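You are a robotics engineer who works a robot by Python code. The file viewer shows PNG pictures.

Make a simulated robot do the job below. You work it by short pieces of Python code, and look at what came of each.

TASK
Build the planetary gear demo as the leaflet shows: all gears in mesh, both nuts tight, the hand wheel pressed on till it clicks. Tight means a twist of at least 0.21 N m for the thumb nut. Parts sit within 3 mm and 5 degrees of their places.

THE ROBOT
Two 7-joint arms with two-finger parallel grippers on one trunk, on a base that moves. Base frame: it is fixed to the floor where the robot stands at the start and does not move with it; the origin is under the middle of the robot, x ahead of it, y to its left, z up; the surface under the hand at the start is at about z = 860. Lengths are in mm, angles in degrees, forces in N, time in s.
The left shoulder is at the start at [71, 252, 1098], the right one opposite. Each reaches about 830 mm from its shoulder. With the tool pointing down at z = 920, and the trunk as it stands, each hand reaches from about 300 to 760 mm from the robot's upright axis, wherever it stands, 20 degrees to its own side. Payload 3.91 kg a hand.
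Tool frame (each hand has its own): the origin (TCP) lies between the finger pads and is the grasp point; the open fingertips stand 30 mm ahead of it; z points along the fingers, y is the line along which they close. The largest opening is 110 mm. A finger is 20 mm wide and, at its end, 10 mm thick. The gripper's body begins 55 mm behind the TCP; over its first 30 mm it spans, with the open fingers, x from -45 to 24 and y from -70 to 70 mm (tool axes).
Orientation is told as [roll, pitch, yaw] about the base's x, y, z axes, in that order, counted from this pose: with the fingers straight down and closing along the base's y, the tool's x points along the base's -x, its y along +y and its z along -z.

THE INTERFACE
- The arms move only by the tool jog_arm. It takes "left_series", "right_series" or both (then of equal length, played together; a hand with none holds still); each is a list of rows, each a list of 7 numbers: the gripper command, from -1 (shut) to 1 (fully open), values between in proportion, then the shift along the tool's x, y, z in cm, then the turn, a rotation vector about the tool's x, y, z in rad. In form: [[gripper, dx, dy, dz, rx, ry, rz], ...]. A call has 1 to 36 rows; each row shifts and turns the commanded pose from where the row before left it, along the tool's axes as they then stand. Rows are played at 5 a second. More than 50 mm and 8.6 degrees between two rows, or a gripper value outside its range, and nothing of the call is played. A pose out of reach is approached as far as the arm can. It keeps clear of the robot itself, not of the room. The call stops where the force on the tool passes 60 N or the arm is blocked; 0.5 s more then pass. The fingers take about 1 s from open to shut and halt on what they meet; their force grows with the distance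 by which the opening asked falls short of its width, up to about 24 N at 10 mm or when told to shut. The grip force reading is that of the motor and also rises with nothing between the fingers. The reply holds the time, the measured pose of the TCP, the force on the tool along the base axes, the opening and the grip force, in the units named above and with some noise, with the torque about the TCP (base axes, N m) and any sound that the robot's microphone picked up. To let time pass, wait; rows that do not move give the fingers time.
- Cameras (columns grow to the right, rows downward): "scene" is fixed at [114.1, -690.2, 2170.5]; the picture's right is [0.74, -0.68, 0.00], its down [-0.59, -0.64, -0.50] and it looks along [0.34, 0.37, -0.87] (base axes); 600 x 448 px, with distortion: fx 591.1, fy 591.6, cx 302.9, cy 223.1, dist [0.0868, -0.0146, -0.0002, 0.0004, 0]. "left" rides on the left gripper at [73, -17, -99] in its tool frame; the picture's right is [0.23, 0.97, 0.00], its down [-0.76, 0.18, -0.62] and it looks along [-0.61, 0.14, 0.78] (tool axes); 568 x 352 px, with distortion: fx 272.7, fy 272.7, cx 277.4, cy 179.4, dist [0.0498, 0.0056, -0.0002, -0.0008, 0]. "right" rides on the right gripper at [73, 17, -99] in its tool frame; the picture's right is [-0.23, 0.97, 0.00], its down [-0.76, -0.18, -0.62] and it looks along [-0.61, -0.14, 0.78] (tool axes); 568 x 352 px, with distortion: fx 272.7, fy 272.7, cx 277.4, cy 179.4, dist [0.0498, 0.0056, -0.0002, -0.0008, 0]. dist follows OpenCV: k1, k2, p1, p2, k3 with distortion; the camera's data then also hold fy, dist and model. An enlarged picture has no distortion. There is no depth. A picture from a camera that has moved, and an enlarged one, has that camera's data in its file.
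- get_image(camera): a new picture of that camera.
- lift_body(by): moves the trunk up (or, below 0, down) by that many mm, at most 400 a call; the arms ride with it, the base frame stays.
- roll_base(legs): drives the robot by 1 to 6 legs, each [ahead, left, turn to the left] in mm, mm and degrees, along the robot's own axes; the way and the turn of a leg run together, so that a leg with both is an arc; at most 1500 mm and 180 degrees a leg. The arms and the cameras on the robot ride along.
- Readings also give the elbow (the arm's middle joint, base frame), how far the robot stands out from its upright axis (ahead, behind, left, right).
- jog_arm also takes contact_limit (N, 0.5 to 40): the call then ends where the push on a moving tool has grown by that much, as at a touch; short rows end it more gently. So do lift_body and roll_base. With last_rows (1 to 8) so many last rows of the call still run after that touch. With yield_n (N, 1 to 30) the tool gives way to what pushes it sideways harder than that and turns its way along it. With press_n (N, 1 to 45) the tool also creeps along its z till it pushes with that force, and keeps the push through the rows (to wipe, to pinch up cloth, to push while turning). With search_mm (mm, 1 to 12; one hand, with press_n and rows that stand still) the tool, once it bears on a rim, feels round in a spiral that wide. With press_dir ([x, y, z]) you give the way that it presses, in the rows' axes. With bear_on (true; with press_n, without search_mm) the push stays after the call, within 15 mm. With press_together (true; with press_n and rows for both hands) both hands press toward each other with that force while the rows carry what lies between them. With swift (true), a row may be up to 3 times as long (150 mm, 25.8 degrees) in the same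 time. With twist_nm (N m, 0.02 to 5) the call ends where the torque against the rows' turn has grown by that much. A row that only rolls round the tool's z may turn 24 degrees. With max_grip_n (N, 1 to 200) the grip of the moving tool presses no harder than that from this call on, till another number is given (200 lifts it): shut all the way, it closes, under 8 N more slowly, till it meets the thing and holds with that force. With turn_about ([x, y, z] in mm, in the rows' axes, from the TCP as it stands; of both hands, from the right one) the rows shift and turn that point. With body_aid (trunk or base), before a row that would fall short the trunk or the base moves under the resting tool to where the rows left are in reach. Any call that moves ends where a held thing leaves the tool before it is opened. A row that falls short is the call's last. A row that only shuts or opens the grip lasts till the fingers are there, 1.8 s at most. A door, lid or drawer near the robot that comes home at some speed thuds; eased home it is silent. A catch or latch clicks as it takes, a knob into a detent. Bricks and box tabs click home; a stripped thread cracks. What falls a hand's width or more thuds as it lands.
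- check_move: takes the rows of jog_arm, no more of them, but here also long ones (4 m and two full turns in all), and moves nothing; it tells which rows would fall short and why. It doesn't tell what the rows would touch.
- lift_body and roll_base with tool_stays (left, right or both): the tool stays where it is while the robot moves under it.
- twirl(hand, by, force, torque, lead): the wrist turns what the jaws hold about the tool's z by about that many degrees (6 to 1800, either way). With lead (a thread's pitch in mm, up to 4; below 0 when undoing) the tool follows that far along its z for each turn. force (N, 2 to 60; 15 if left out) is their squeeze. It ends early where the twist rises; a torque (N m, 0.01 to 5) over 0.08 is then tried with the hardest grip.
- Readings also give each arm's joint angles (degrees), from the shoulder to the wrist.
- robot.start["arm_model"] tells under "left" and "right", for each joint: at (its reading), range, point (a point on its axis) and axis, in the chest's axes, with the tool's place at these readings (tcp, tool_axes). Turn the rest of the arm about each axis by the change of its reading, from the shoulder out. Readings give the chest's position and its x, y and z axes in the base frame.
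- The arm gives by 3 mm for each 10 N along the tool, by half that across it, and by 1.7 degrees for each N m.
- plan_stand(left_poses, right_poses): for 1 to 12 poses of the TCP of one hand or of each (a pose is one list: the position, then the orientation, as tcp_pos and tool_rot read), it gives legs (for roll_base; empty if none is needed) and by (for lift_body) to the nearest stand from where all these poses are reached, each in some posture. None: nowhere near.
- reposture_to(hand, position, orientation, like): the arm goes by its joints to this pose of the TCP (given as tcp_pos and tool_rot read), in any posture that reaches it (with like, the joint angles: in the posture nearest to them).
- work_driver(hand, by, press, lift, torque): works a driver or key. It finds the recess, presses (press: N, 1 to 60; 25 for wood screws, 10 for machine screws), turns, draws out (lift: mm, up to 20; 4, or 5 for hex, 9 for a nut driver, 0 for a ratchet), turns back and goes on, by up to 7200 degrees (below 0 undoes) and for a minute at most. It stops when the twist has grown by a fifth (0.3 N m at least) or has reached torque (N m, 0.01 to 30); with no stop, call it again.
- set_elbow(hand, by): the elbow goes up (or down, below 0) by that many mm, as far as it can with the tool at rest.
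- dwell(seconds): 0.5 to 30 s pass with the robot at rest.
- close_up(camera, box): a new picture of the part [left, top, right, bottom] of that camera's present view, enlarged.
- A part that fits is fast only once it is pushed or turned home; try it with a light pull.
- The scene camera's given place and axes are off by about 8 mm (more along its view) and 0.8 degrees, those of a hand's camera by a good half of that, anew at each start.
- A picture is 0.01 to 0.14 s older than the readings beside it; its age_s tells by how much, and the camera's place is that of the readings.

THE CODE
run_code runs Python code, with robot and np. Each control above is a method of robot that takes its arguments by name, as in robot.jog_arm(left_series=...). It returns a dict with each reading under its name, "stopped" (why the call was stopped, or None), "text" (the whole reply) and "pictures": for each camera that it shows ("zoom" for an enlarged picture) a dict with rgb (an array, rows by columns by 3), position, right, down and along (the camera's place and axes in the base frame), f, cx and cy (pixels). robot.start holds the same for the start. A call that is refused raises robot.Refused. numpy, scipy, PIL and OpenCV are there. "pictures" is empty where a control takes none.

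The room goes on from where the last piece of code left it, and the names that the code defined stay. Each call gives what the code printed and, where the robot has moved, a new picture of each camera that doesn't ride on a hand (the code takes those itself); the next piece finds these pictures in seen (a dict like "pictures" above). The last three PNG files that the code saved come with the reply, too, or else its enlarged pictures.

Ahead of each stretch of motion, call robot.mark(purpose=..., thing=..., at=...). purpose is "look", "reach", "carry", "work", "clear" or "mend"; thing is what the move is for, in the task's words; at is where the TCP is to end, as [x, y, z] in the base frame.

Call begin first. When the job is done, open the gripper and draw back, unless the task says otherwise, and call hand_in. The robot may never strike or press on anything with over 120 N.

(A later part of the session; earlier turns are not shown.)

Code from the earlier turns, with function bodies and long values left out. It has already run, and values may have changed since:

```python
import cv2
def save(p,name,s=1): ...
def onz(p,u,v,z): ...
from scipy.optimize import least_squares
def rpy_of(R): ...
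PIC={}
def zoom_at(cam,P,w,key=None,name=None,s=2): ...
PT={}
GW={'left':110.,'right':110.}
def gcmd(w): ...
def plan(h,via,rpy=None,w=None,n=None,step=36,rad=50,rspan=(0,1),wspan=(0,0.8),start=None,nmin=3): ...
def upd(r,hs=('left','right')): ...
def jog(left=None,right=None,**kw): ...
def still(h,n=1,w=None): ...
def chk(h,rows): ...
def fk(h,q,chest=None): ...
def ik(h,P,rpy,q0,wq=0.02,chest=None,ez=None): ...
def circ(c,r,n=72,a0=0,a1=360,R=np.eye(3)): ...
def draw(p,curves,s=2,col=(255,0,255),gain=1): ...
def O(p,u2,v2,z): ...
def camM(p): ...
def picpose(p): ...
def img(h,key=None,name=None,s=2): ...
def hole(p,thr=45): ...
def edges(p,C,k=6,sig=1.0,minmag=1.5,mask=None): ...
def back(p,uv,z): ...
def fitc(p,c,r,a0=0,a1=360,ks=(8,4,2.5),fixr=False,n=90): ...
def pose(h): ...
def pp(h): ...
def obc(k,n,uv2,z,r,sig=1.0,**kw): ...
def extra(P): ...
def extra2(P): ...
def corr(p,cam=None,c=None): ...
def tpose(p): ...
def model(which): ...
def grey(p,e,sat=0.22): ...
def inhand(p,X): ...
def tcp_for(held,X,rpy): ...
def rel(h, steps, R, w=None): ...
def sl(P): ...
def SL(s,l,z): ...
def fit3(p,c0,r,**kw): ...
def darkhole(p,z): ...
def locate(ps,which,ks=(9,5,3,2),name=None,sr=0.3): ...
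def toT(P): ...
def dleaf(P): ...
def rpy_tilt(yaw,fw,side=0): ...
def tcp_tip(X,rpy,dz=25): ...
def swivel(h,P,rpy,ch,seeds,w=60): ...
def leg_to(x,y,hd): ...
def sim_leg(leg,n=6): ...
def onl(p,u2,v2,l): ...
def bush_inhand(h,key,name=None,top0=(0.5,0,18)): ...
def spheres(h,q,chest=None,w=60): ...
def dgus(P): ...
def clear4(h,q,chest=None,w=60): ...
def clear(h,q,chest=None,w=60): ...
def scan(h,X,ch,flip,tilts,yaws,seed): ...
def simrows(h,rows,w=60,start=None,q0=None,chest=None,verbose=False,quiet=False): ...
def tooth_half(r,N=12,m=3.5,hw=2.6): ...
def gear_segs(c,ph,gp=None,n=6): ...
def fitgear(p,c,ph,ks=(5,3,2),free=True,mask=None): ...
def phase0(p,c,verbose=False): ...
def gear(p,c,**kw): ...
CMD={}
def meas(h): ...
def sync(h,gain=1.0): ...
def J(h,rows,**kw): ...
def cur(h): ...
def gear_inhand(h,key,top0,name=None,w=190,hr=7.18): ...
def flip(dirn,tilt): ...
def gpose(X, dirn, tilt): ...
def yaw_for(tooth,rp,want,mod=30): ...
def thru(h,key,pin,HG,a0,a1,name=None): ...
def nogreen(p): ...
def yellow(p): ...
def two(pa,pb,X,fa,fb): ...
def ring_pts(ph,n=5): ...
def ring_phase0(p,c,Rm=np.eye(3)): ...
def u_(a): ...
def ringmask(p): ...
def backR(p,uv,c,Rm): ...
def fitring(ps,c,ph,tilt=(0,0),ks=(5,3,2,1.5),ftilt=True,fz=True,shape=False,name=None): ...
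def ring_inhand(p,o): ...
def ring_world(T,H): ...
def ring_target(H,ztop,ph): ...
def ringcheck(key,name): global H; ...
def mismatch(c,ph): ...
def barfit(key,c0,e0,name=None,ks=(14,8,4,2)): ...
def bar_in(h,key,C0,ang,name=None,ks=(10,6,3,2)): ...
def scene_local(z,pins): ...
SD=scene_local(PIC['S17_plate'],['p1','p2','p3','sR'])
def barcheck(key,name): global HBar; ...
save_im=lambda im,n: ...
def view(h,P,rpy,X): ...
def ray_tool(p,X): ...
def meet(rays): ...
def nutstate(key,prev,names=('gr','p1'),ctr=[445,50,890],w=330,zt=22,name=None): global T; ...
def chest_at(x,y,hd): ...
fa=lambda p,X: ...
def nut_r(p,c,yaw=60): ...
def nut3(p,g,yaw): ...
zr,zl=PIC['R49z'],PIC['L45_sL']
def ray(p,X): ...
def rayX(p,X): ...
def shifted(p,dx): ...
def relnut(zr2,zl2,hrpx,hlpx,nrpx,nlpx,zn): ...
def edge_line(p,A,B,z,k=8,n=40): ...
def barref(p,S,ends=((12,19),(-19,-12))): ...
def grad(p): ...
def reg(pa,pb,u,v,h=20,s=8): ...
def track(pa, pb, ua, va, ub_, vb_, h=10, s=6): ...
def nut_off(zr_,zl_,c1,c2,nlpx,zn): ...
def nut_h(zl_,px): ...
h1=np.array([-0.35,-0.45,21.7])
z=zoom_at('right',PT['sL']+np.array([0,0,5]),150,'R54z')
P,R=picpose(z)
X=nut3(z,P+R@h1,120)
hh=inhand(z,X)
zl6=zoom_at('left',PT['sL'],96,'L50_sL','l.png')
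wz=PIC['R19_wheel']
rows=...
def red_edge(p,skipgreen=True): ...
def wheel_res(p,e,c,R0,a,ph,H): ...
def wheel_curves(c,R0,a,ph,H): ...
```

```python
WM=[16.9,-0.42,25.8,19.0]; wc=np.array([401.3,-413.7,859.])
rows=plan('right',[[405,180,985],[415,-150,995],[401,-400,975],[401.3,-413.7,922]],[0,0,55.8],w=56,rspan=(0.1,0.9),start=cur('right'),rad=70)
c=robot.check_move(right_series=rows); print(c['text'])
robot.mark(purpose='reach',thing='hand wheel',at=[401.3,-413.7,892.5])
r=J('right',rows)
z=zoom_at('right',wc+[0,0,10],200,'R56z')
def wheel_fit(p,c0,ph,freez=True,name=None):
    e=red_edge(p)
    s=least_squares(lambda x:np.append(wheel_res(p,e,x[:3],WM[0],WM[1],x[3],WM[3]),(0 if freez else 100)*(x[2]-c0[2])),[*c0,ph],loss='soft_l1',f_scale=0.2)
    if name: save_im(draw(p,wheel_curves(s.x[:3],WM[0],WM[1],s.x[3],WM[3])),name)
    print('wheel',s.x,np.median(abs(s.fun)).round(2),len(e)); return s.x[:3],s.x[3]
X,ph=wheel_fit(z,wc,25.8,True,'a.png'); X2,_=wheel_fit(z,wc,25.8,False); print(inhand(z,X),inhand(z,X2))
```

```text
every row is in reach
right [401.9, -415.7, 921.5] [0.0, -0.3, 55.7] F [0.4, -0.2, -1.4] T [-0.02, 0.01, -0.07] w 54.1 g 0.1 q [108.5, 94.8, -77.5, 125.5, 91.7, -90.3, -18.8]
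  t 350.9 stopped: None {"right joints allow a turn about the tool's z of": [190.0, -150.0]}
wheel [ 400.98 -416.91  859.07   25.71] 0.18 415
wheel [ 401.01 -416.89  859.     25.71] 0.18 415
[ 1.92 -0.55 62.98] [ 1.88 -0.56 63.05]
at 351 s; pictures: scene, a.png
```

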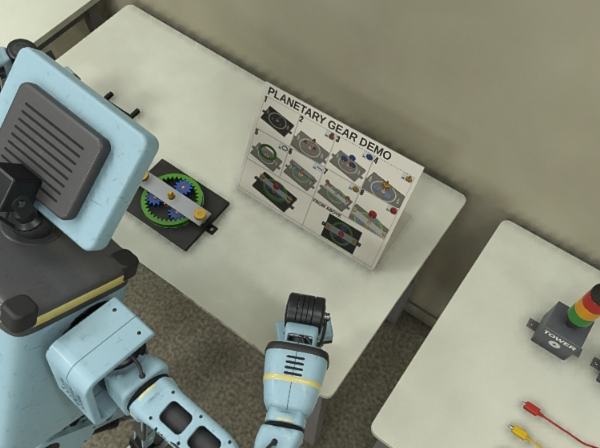

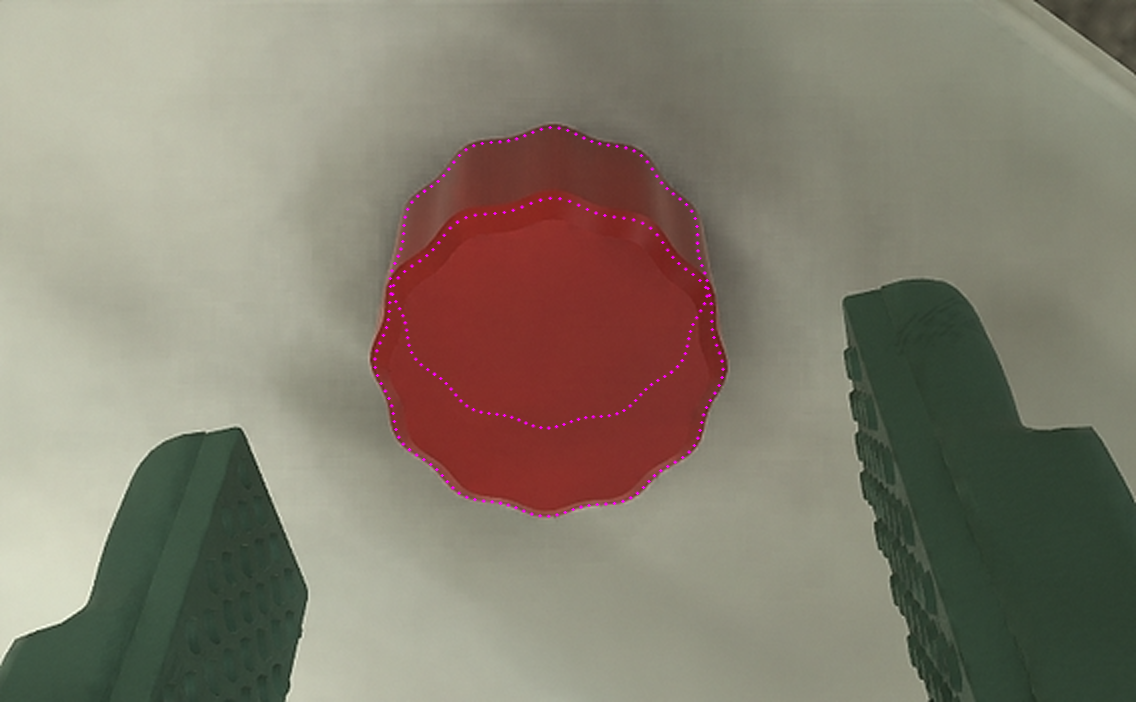

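```python
Pz,Rz_=picpose(z); G=tcp_for([-0.3,-0.45,33.3],X,[0,0,55.7])
r=J('right',plan('right',[G],[0,0,55.7],w=44,n=4,start=(Pz,CMD['right'][1]))+still('right',1,0),max_grip_n=200)
z=zoom_at('right',X+[0,0,10],220,'R57z')
X,ph=wheel_fit(z,X,ph,True,'a.png'); hw=inhand(z,X); print(hw,rpy_of(picpose(z)[1])); phh=ph-rpy_of(picpose(z)[1])[2]
zl=zoom_at('left',[424.2,94.9,910],96,'L51_sun','l.png'); zoom_at('left',[415,140,900],200,'L51_plate'); s=zoom_at('scene',[424.2,94.9,910],100,'S31_plate','s.png')
```

```text
right [400.6, -416.7, 891.1] [0.1, 0.2, 55.7] F [-0.5, 0.1, -0.1] T [0.0, 0.0, 0.0] w 35.3 g 24.4 q [105.1, 94.6, -80.0, 125.2, 88.4, -85.9, -18.9]
  t 352.4 stopped: None {"right joints allow a turn about the tool's z of": [190.0, -150.0]}
wheel [ 400.61 -414.23  857.71   25.37] 0.3 384
[-0.85 -0.54 34.66] [ 0.22  0.15 55.7 ]
at 352 s; pictures: scene, a.png, l.png, s.png
```

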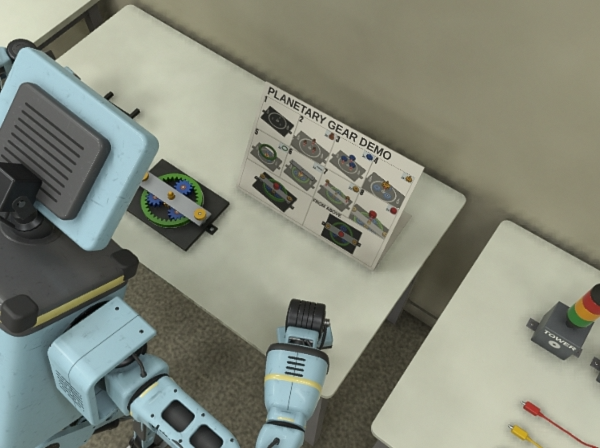

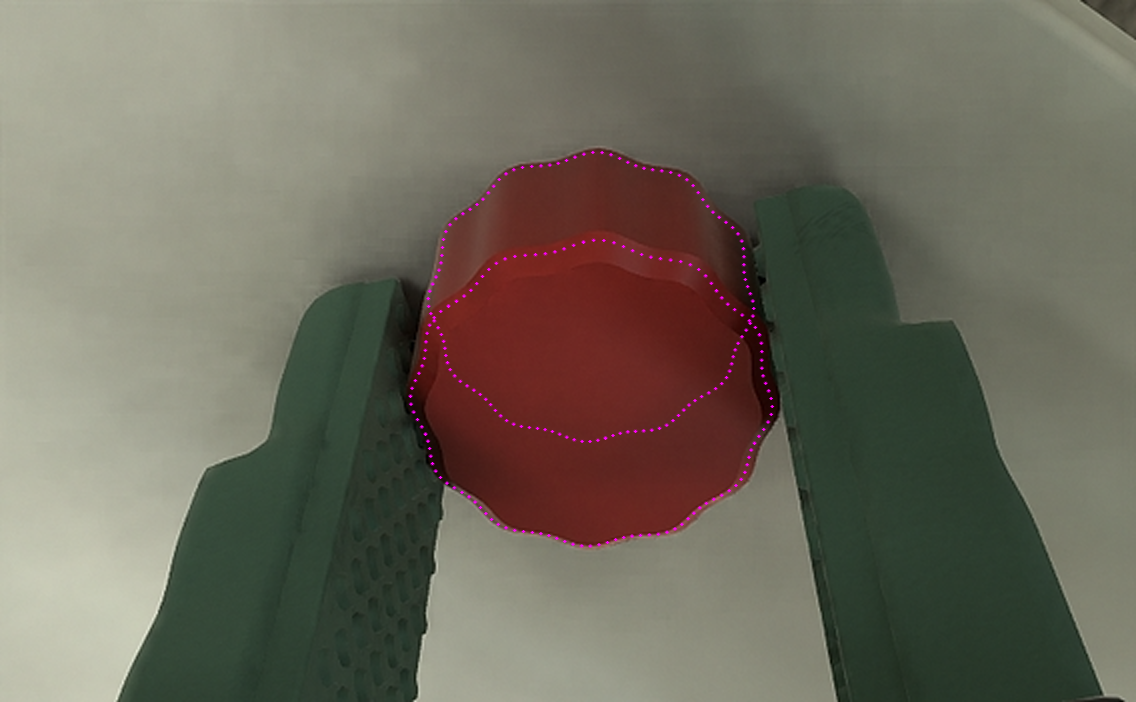

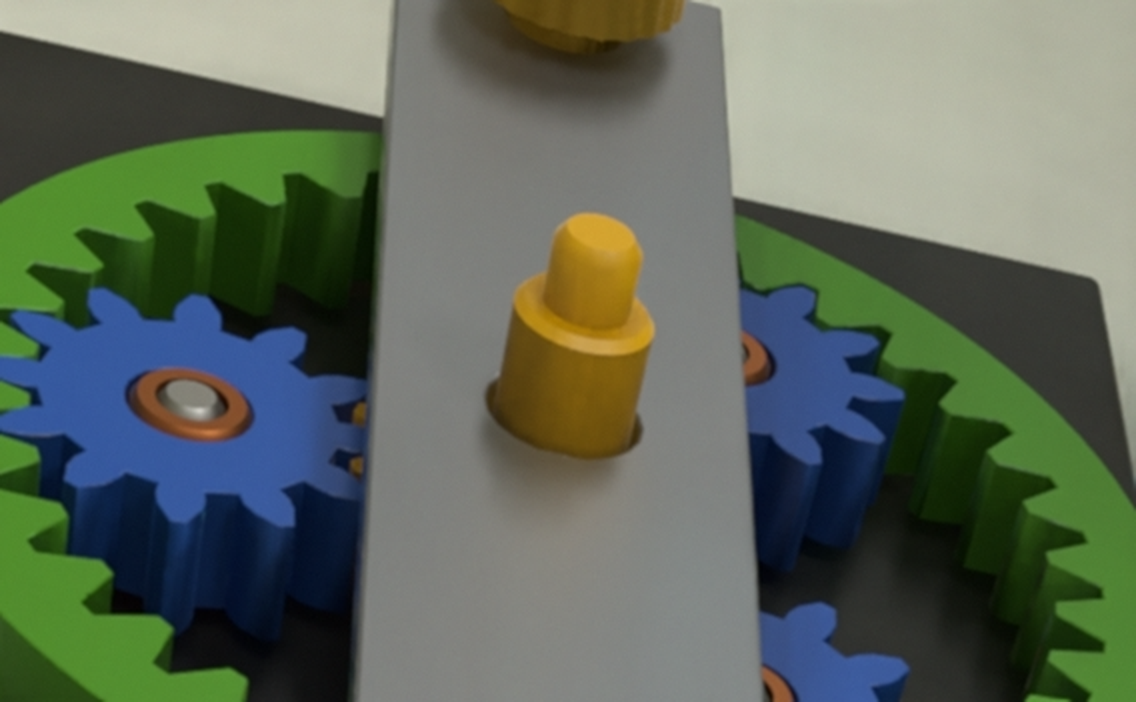

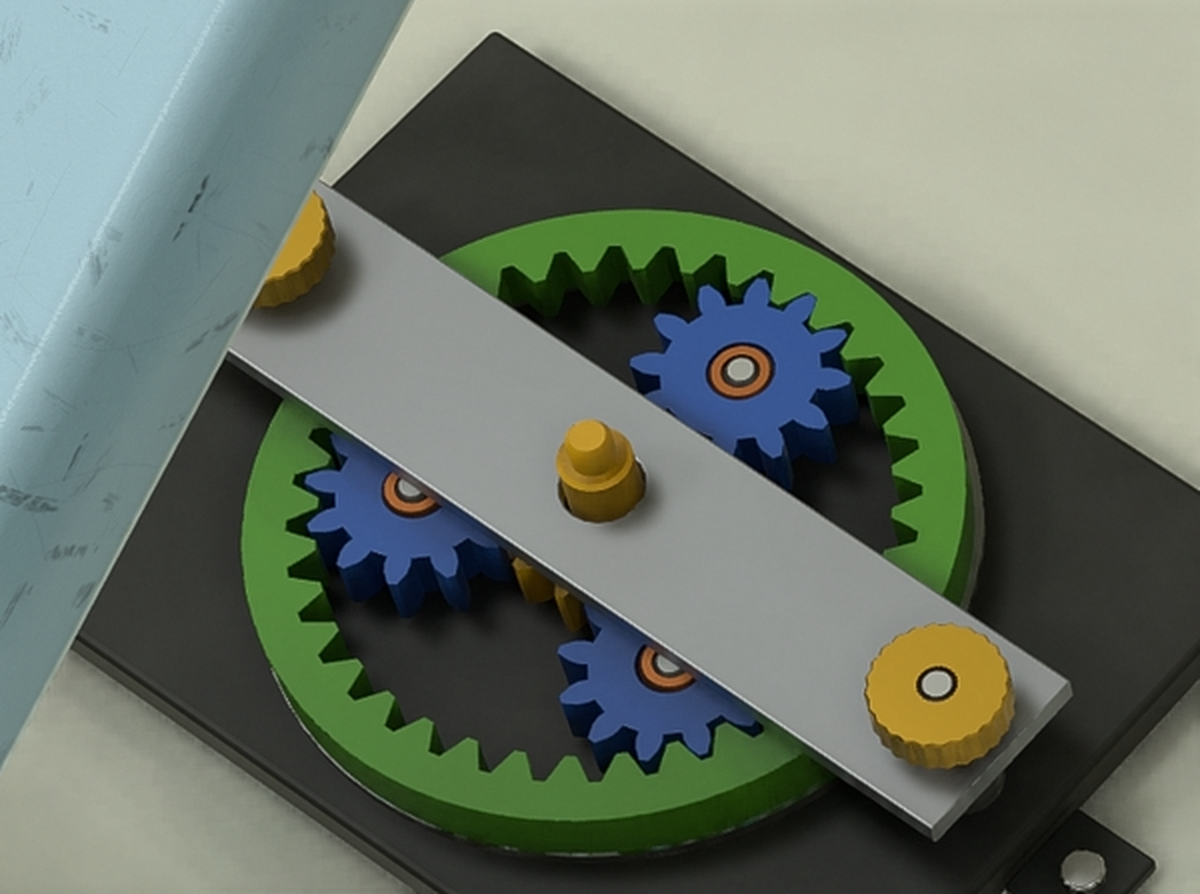

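```python
stub=np.array([424.2,94.9,915.6])
g=tcp_for(hw,stub+[0,0,8],[0,0,82]); P0=cur('right')[0]
rows=plan('right',[[P0[0]+1,P0[1]+15,985],[423,70,995],g],[0,0,82],rspan=(0.1,0.9),start=cur('right'),rad=70)
c=robot.check_move(right_series=rows); print(c['text']); simrows('right',rows,w=36)
robot.mark(purpose='carry',thing='hand wheel',at=[424.2,94.5,950.0])
r=J('right',rows)
zr=zoom_at('right',stub+[0,0,12],220,'R58z','a.png'); zr2=zoom_at('right',[424,95,890],440,'R58ring')
zl=zoom_at('left',[424.2,94.9,925],96,'L52_sun','l.png'); zoom_at('left',[415,140,900],200,'L52_plate'); s=zoom_at('scene',[424.2,94.9,910],100,'S32_plate','s.png')
```

```text
every row is in reach
sim: max ik err 0.0, min leaflet 149 (row 23, sphere 32), wall 408, table 25 q end [118.   6. -81.  97.  90. -99.  15.] el [-188. -211. 1100.]
right [423.7, 91.6, 956.8] [-0.1, 0.2, 82.0] F [0.8, 0.3, 0.1] T [-0.03, -0.01, 0.0] w 35.3 g 23.8 q [120.8, 6.0, -84.4, 96.9, 92.0, -95.8, 15.1]
  t 357.5 stopped: None {"right joints allow a turn about the tool's z of": [160.0, -180.0]}
at 357 s; pictures: scene, a.png, l.png, s.png
```

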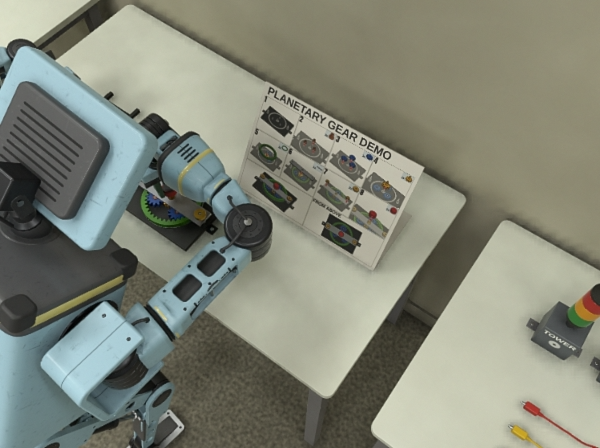

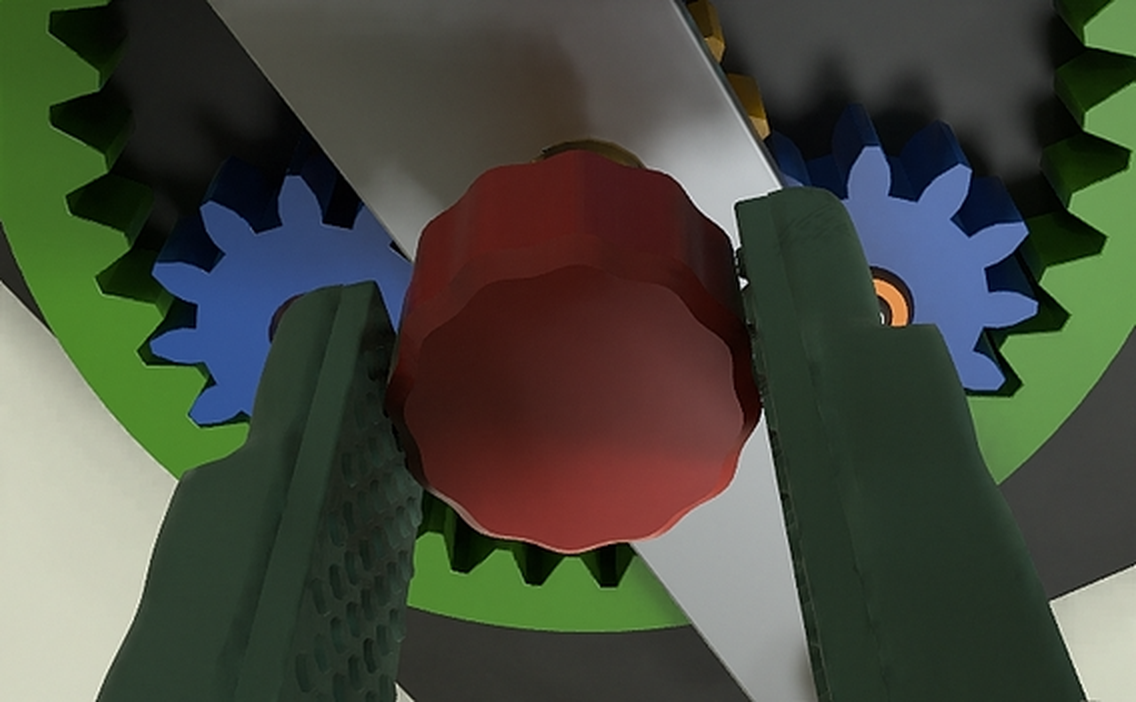

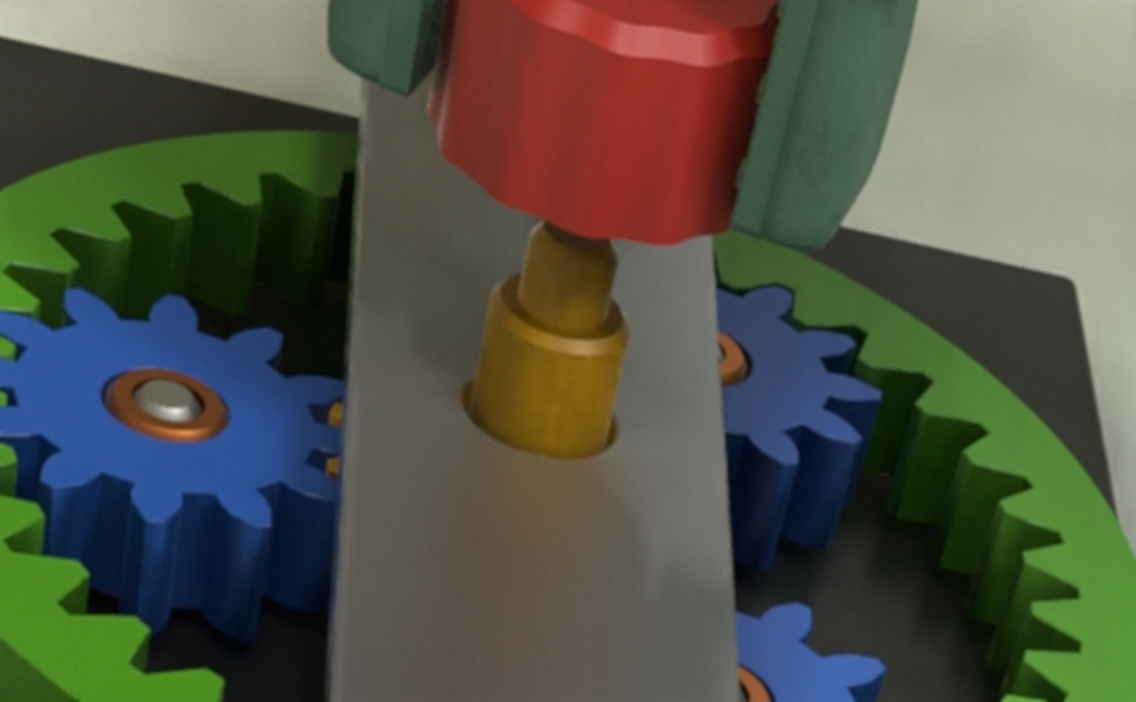

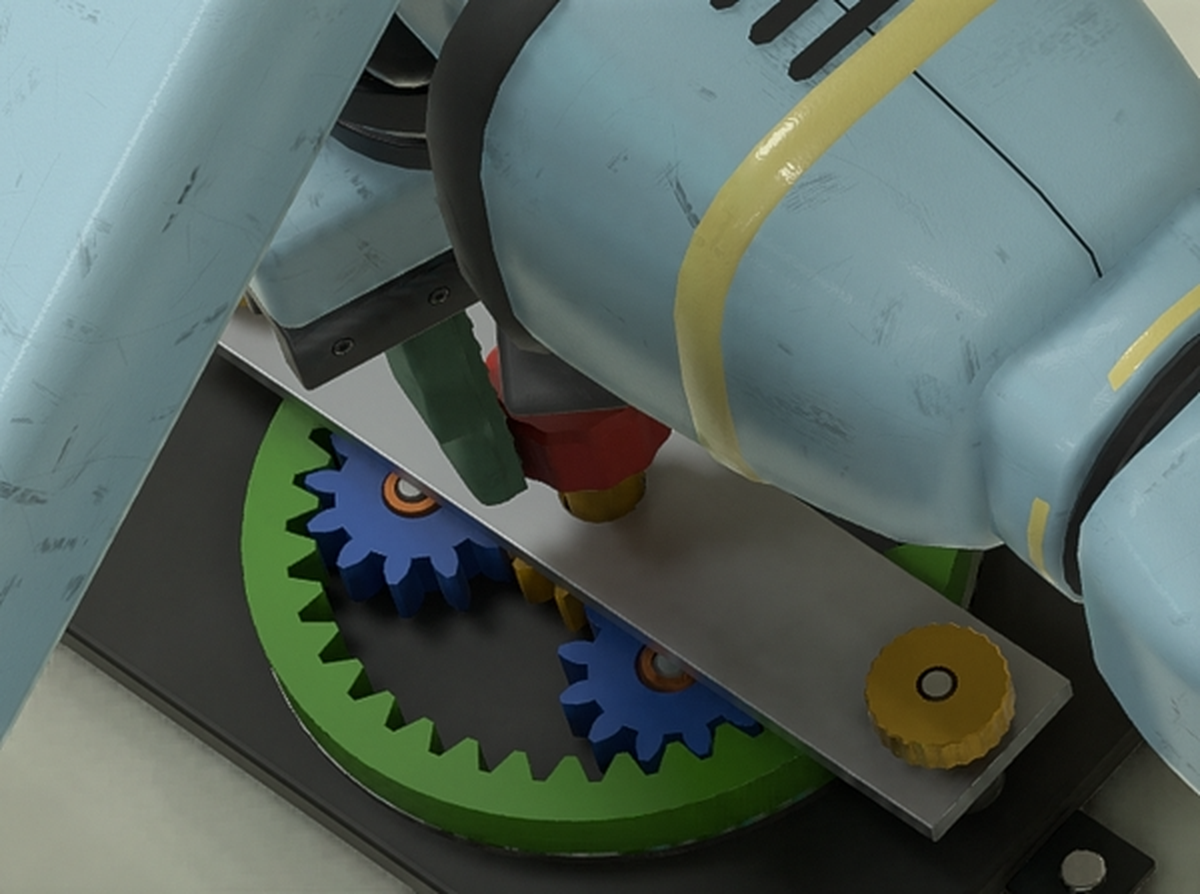

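```python
A1,A2=PIC['L51_sun'],PIC['S31_plate']
PIC['L51_plate']['d']=PIC['L45_sL']['d'].copy(); locate([PIC['L51_plate'],A1],['gr','p1'])
A2['d']=SD.copy()
p1s=fitc(A2,O(A2,740,369,888.4),2.82,ks=(3,2))[0]; grs=fitc(A2,[423.05,95.6,887.6],76,a0=140,a1=260,fixr=True)[0]; sRs=fitc(A2,O(A2,937,683,909.4),3,ks=(3,2))[0]
print('scene resid',p1s-PT['p1'],grs-[423.05,95.6,887.6],sRs-PT['sR'])
t1=fitc(A1,O(A1,600,232,915.6),3.9,ks=(4,3,2)); t2=fitc(A2,O(A2,588,435,915.6),3.9,ks=(3,2)); print(t1,t2)
ST_=meet([rayX(A1,t1[0]),rayX(A2,t2[0])]); print('stub',ST_)
zl=PIC['L52_sun']; zl['d']=A1['d'].copy(); s=PIC['S32_plate']; s['d']=SD.copy()
e=reg(A1,zl,95,200); shl=onz(corr(zl),95+e[0],200+e[1],888)-onz(corr(A1),95,200,888); print('left shift',shl); zl=shifted(zl,-shl)
Tr=locate([zr2,zr],['gr'],name='b.png')
print('by right',Tr[0]+Tr[1]@hw-ST_)
def lob(c,R0,a,ph,h,a0,a1,n=90):
    t=np.radians(np.linspace(a0,a1,n)); r=R0+a*np.cos(12*(t-np.radians(ph))); return np.stack([c[0]+r*np.cos(t),c[1]+r*np.sin(t),0*t+c[2]+h],1)
def redim(p):
    q=dict(p); im=p['rgb'].astype(np.float32); v=np.clip((im[...,0]-im[...,1])/(im[...,0]+im[...,1]+8),0,0.3)*700; q['rgb']=np.repeat(v[...,None],3,2).astype(np.uint8); return q
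def wheel_joint(views,x,fixR=False):
    for k in (14,8,4,2.5):
        E=[(p,edges(p,lob(x[:3],x[3],x[4],x[5],0,a0,a1),k)) for p,a0,a1 in views]
        def f(y):
            out=[]
            for p,e in E:
                X=back(p,e,y[2])[:,:2]-y[:2]; out.append(np.linalg.norm(X,axis=1)-y[3]-y[4]*np.cos(12*(np.arctan2(X[:,1],X[:,0])-np.radians(y[5]))))
            return np.concatenate(out+[[(y[3]-x[3])*(50 if fixR else 0)]])
        s_=least_squares(f,x,loss='cauchy',f_scale=k*0.04); x=s_.x
    print(x,np.median(abs(s_.fun))); return x
views=[(zl,35,135),(s,195,300),(zr,190,315)]
xw=wheel_joint([(redim(p),a,b) for p,a,b in views],np.array([*(Tr[0]+Tr[1]@hw),17.2,-0.42,82+phh]))
print('wheel-stub',xw[:3]-ST_,'in hand',inhand(zr,xw[:3]))
ims=[draw(p,wheel_curves(xw[:3],*xw[3:],19)) for p,_,_ in views]
save_im(np.vstack([ims[0][:400],ims[1][250:600,:1136],ims[2][100:600]]),'m.png')
```

```text
gr:284/0.07 p1:33/0.20 gr:108/0.20 p1:35/0.23 
 d [-0.   -0.91 -4.61 -0.21 -0.23 -0.19] true pose [385.18 389.72 993.24] [-0.08 73.41 96.99]
scene resid [-0.09  0.23  0.  ] [ 0.54 -0.52  0.  ] [-0.05 -0.24  0.03]
(array([423.96,  94.85, 915.6 ]), np.float64(3.8456545658329095), np.float64(0.03340233334065523), 83) (array([424.13,  94.43, 915.6 ]), np.float64(3.8590259668959974), np.float64(0.05507619987278112), 79)
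stub [424.07  94.51 915.46]
left shift [-0.02 -0.11  0.  ]
gr:199/0.03 gr:92/0.07 
 d [-0.06  1.42 -1.43  0.13 -0.29 -0.23] true pose [423.58  93.03 957.77] [-0.37  0.45 81.91]
by right [ 0.34 -1.01  7.65]
[424.55  92.25 922.22  16.77  -0.39  51.65] 0.07848110100770152
wheel-stub [ 0.47 -2.26  6.76] in hand [ 0.35 -0.84 35.56]
at 357 s; pictures: b.png, m.png
```

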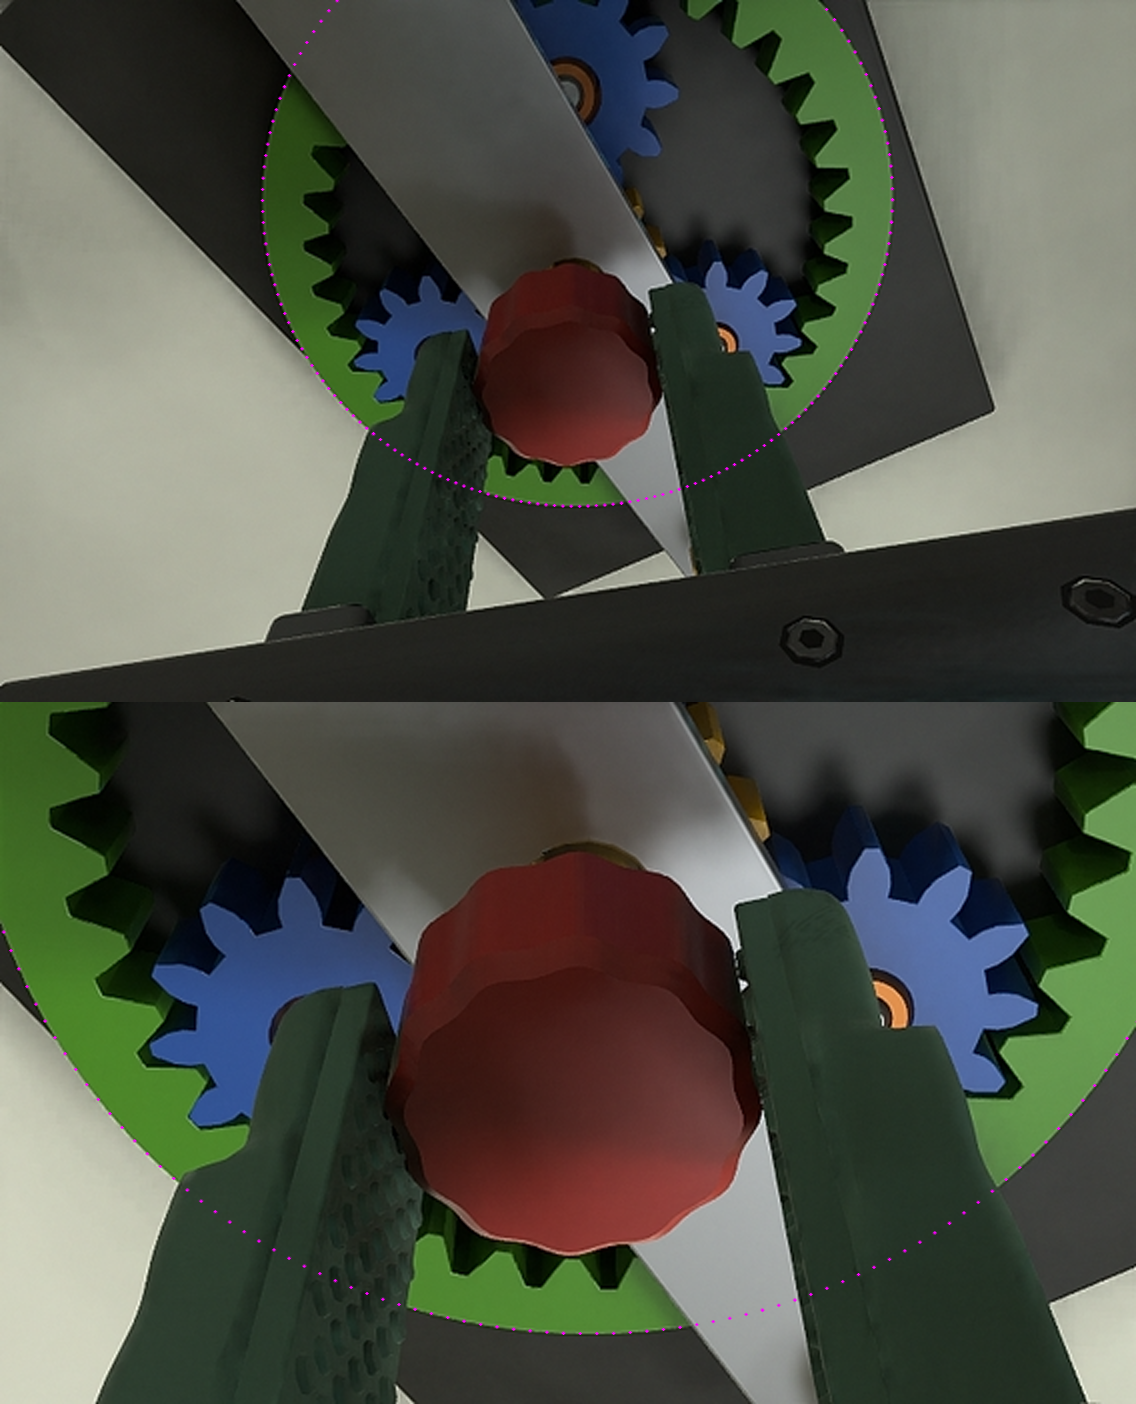

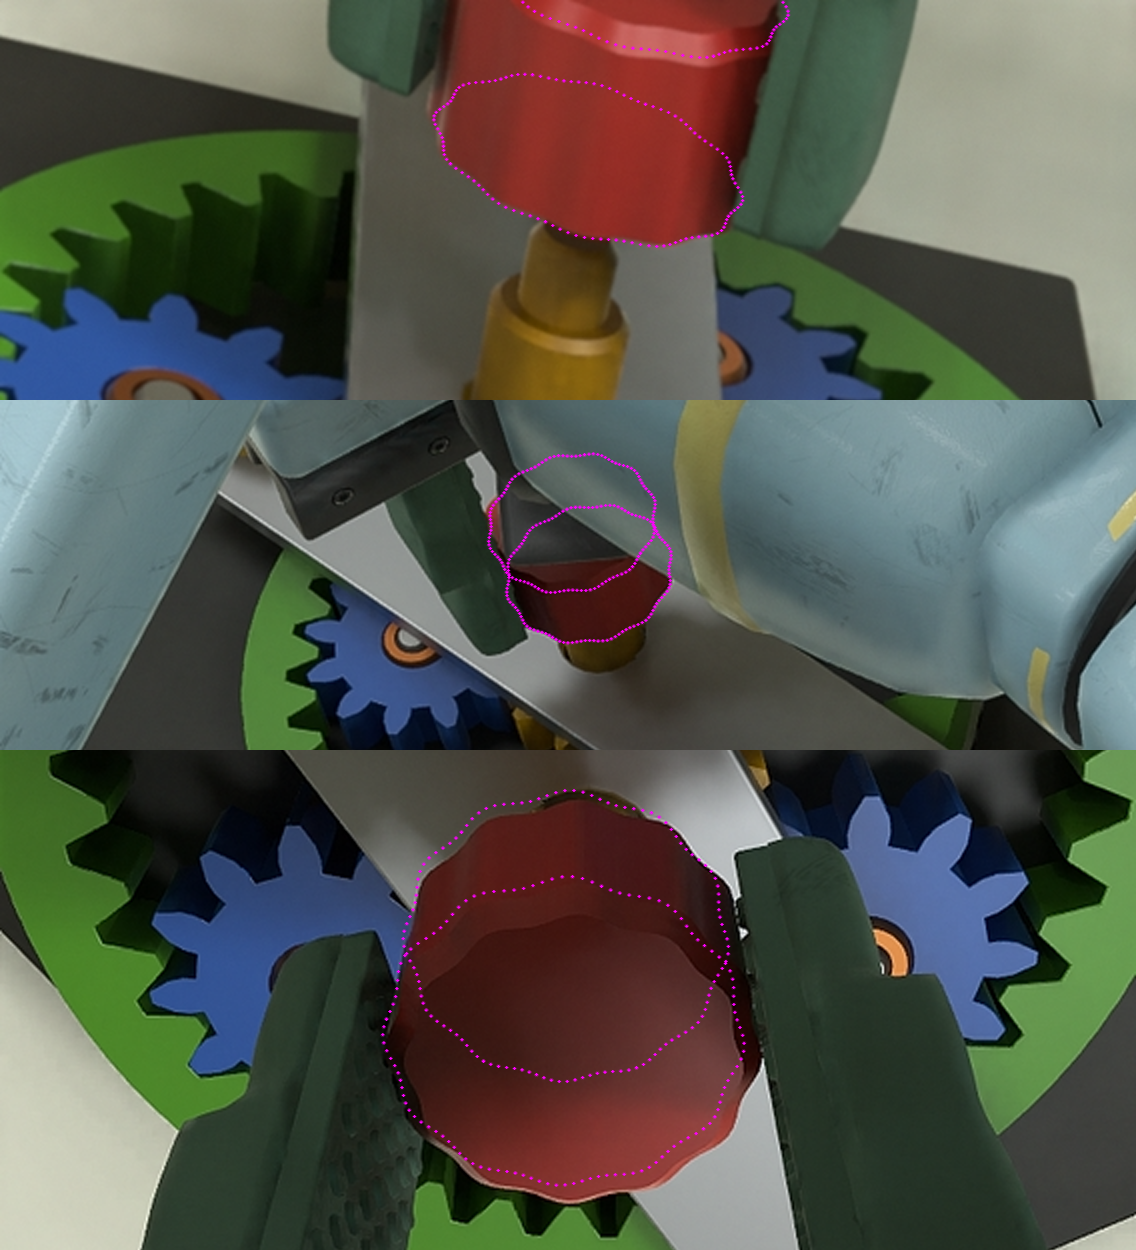

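```python
xw=wheel_joint([(redim(p),a,b) for p,a,b in views[:2]],xw); off=xw[:3]-ST_; print(off)
xw2=wheel_joint([(p,a,b) for p,a,b in views[:2]],xw); print(xw2[:3]-ST_)
d=np.array([-off[0],-off[1]-0.1,-(off[2]-1.8)])
r=J('right',rel('right',[d*0.5,d*0.5],CMD['right'][1]))
def wheel_now(tag,guess):
    global xw
    zl=zoom_at('left',[424.2,94.9,925],96,'L%s_sun'%tag); zl['d']=A1['d'].copy(); s=zoom_at('scene',[424.2,94.9,910],100,'S%s_plate'%tag); s['d']=SD.copy()
    e=reg(A1,zl,95,200); shl=onz(corr(zl),95+e[0],200+e[1],888)-onz(corr(A1),95,200,888); print('left shift',shl); zl=shifted(zl,-shl)
    vs=[(zl,35,135),(s,195,300)]
    xw=wheel_joint([(redim(p),a,b) for p,a,b in vs],np.array([*guess,*xw[3:]]),True)
    ims=[draw(p,wheel_curves(xw[:3],*xw[3:],18.5)) for p,_,_ in vs]; save_im(np.vstack([ims[0][:520],ims[1][250:650,:1136]]),'m.png')
    print('wheel-stub',xw[:3]-ST_); return xw[:3]-ST_
off=wheel_now('53',xw[:3]+d)
```

```text
[424.55  92.26 922.24  16.79  -0.41  51.78] 0.07389949032379894
[ 0.48 -2.25  6.78]
[424.48  92.66 922.82  17.27  -0.4   52.59] 0.03473371241119791
[ 0.41 -1.85  7.37]
right [424.1, 94.6, 953.6] [-0.1, 0.2, 82.0] F [0.0, -0.4, -1.1] T [0.02, -0.03, 0.03] w 35.3 g 24.1 q [120.3, 5.6, -84.7, 96.5, 91.5, -95.5, 15.0]
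  t 358.3 stopped: None {"right joints allow a turn about the tool's z of": [160.0, -180.0]}
left shift [-0.04 -0.    0.  ]
[424.54  94.76 917.47  16.79  -0.41  51.26] 0.0906677917125368
wheel-stub [0.47 0.25 2.02]
at 358 s; pictures: scene, m.png
```

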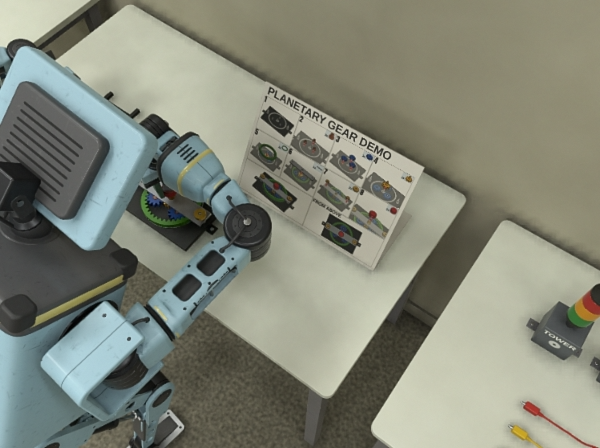

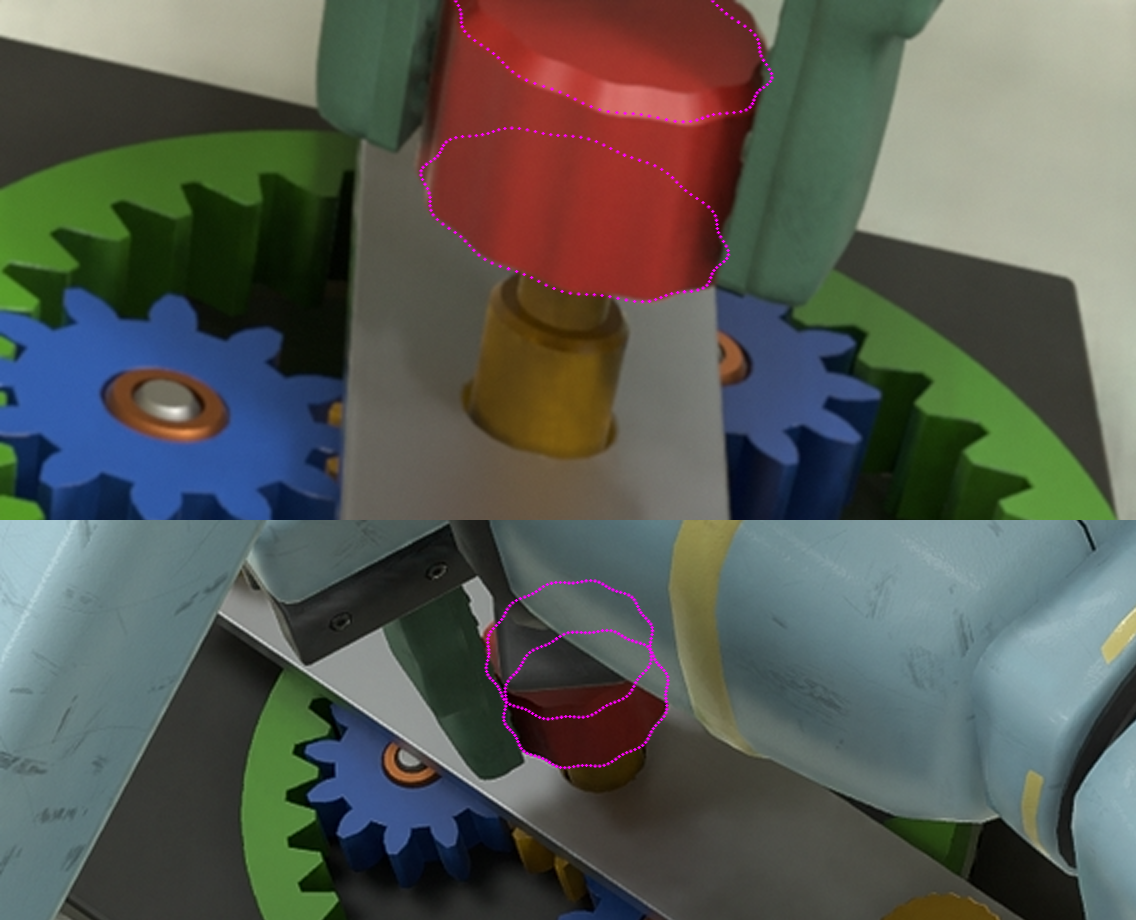

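```python
def wheel_now(tag,guess):
    global xw2
    zl=zoom_at('left',[424.2,94.9,925],96,'L%s_sun'%tag); zl['d']=A1['d'].copy(); s=zoom_at('scene',[424.2,94.9,910],100,'S%s_plate'%tag); s['d']=SD.copy()
    e=reg(A1,zl,95,200); shl=onz(corr(zl),95+e[0],200+e[1],888)-onz(corr(A1),95,200,888); print('left shift',shl); zl=shifted(zl,-shl)
    vs=[(zl,35,135),(s,195,300)]
    x=wheel_joint([(redim(p),a,b) for p,a,b in vs],np.array([*guess,*xw2[3:]]),True)
    xw2=wheel_joint(vs,x,True)
    ims=[draw(p,wheel_curves(xw2[:3],*xw2[3:],18)) for p,_,_ in vs]; save_im(np.vstack([ims[0][:520],ims[1][250:650,:1136]]),'m.png')
    print('wheel-stub',xw2[:3]-ST_); return xw2[:3]-ST_
off=wheel_now('54',xw[:3]); z0=meas('right')[0][2]
r=J('right',rel('right',[(-0.45,-0.5,-1.0),(0,0,-1.0)]+[(0,0,-1.0)]*11,CMD['right'][1]),contact_limit=4)
off=wheel_now('55',xw2[:3]+[0,0,meas('right')[0][2]-z0])
```

```text
left shift [-0.04 -0.    0.  ]
[424.35  95.03 917.87  17.27  -0.39  51.68] 0.07679707407700684
[424.43  95.21 918.11  17.26  -0.4   52.14] 0.056615107706796314
wheel-stub [0.35 0.7  2.66]
right [421.9, 94.4, 941.2] [-0.1, 0.2, 82.0] F [0.5, -0.1, 3.0] T [-0.03, 0.08, -0.02] w 35.3 g 23.5 q [119.3, 5.8, -85.5, 96.9, 90.5, -94.7, 15.2]
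  t 361.1 stopped: None {"right joints allow a turn about the tool's z of": [160.0, -180.0], 'heard': 'snap'}
left shift [-0.03  0.05  0.  ]
[423.73  94.49 906.95  17.26  -0.37  52.57] 0.07289660979387609
[423.75  94.67 907.28  17.26  -0.38  52.57] 0.044011955362341426
wheel-stub [-0.33  0.16 -8.18]
at 361 s; pictures: scene, m.png
```

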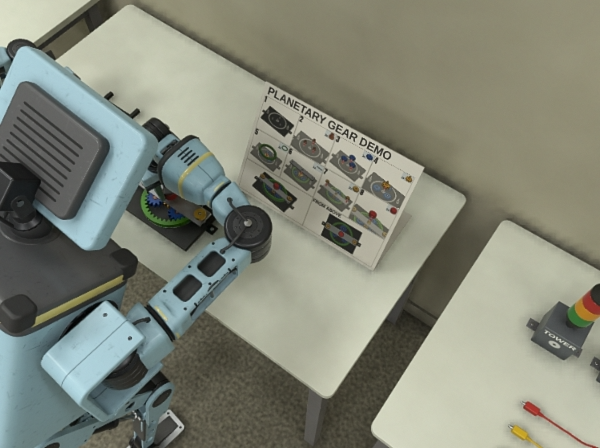

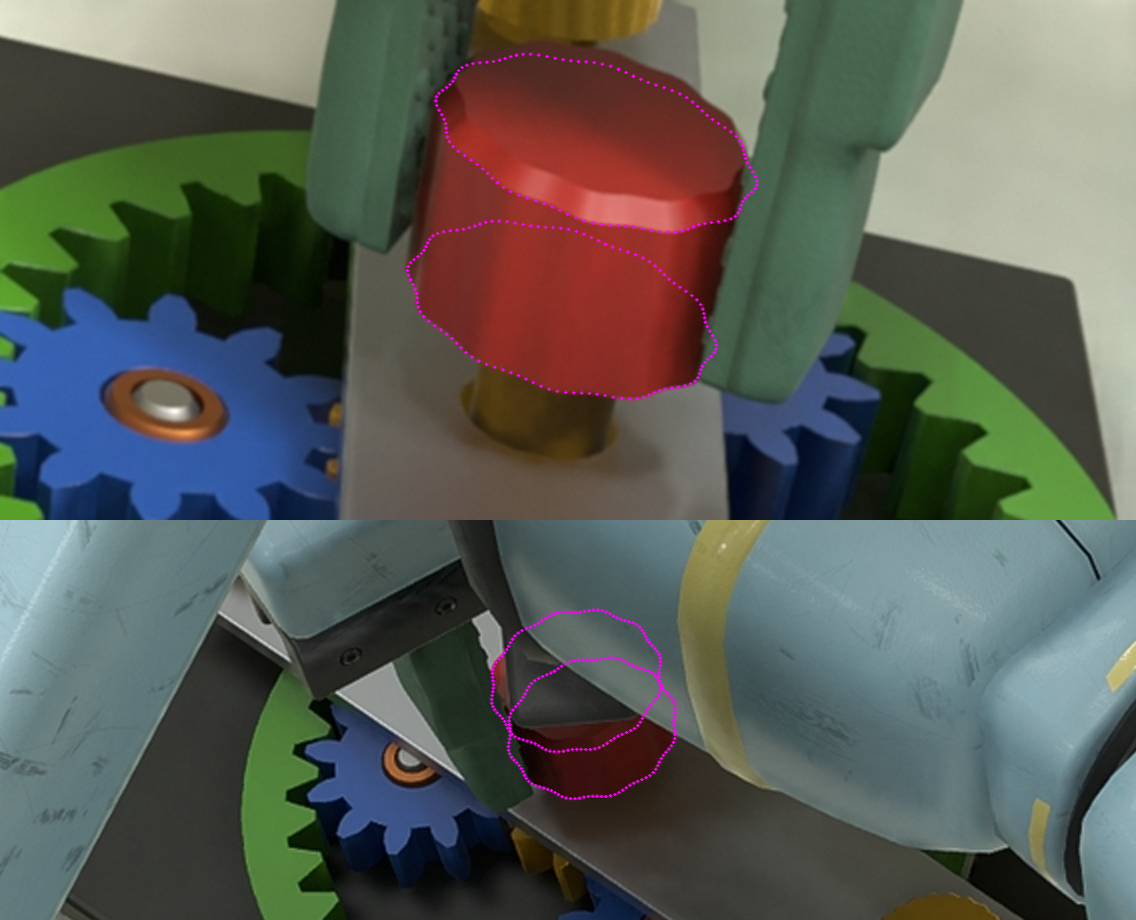

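```python
robot.mark(purpose='work',thing='hand wheel',at=[423.0,94.4,941.5])
Rc=CMD['right'][1]
r=J('right',rel('right',[(0.15,0,-1.5),(0,0,-1.5)],Rc))
off=wheel_now('56',xw2[:3])
r=J('right',rel('right',[(0,0,2),(0,0,2)],Rc)); z0=meas('right')[0][2]
r=J('right',rel('right',[(0,0,1.0)]*7,Rc),contact_limit=4)
off=wheel_now('57',xw2[:3]+[0,0,meas('right')[0][2]-z0])
zoom_at('right',stub,260,'R59z','a.png')
```

```text
right [421.9, 94.3, 941.1] [-0.1, 0.1, 82.0] F [1.1, -0.2, 11.1] T [-0.11, 0.03, 0.0] w 35.3 g 24.2 q [119.3, 5.8, -85.4, 96.9, 90.4, -94.7, 15.2]
  t 361.7 stopped: None {"right joints allow a turn about the tool's z of": [160.0, -180.0]}
left shift [ 0.78 -1.39  0.  ]
[423.53  94.43 906.98  17.26  -0.35  52.65] 0.08368398559541684
[423.55  94.63 907.29  17.26  -0.39  52.68] 0.07258235400472007
wheel-stub [-0.52  0.12 -8.16]
right [422.0, 94.4, 941.2] [0.0, 0.2, 82.0] F [-0.4, 0.4, 2.4] T [0.02, 0.01, 0.0] w 35.3 g 23.9 q [119.3, 5.8, -85.4, 96.9, 90.5, -94.8, 15.2]
  t 362.3 stopped: None {"right joints allow a turn about the tool's z of": [160.0, -180.0]}
right [423.9, 94.0, 943.5] [-0.1, 0.2, 82.0] F [-0.5, -0.2, -0.1] T [-0.01, 0.0, 0.03] w 35.3 g 24.0 q [119.4, 5.8, -85.2, 97.0, 90.5, -95.0, 15.2]
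  t 363.9 stopped: stopped in row 5 (right hand): the force on the tool changed by as much as was asked; the commanded pose now lies on the row's line, as far along as the tool got {"right joints allow a turn about the tool's z of": [150.0, -180.0], 'stopped in row 5 (right hand)': "the force on the tool changed by as much as was asked; the commanded pose now lies on the row's line, as far along as the tool got"}
left shift [ 0.42 -0.49  0.  ]
[423.75  94.35 908.91  17.26  -0.35  52.79] 0.07101877139421625
[423.77  94.53 909.22  17.26  -0.37  52.44] 0.04944916484946188
wheel-stub [-0.3   0.03 -6.24]
at 364 s; pictures: scene, m.png, a.png
```

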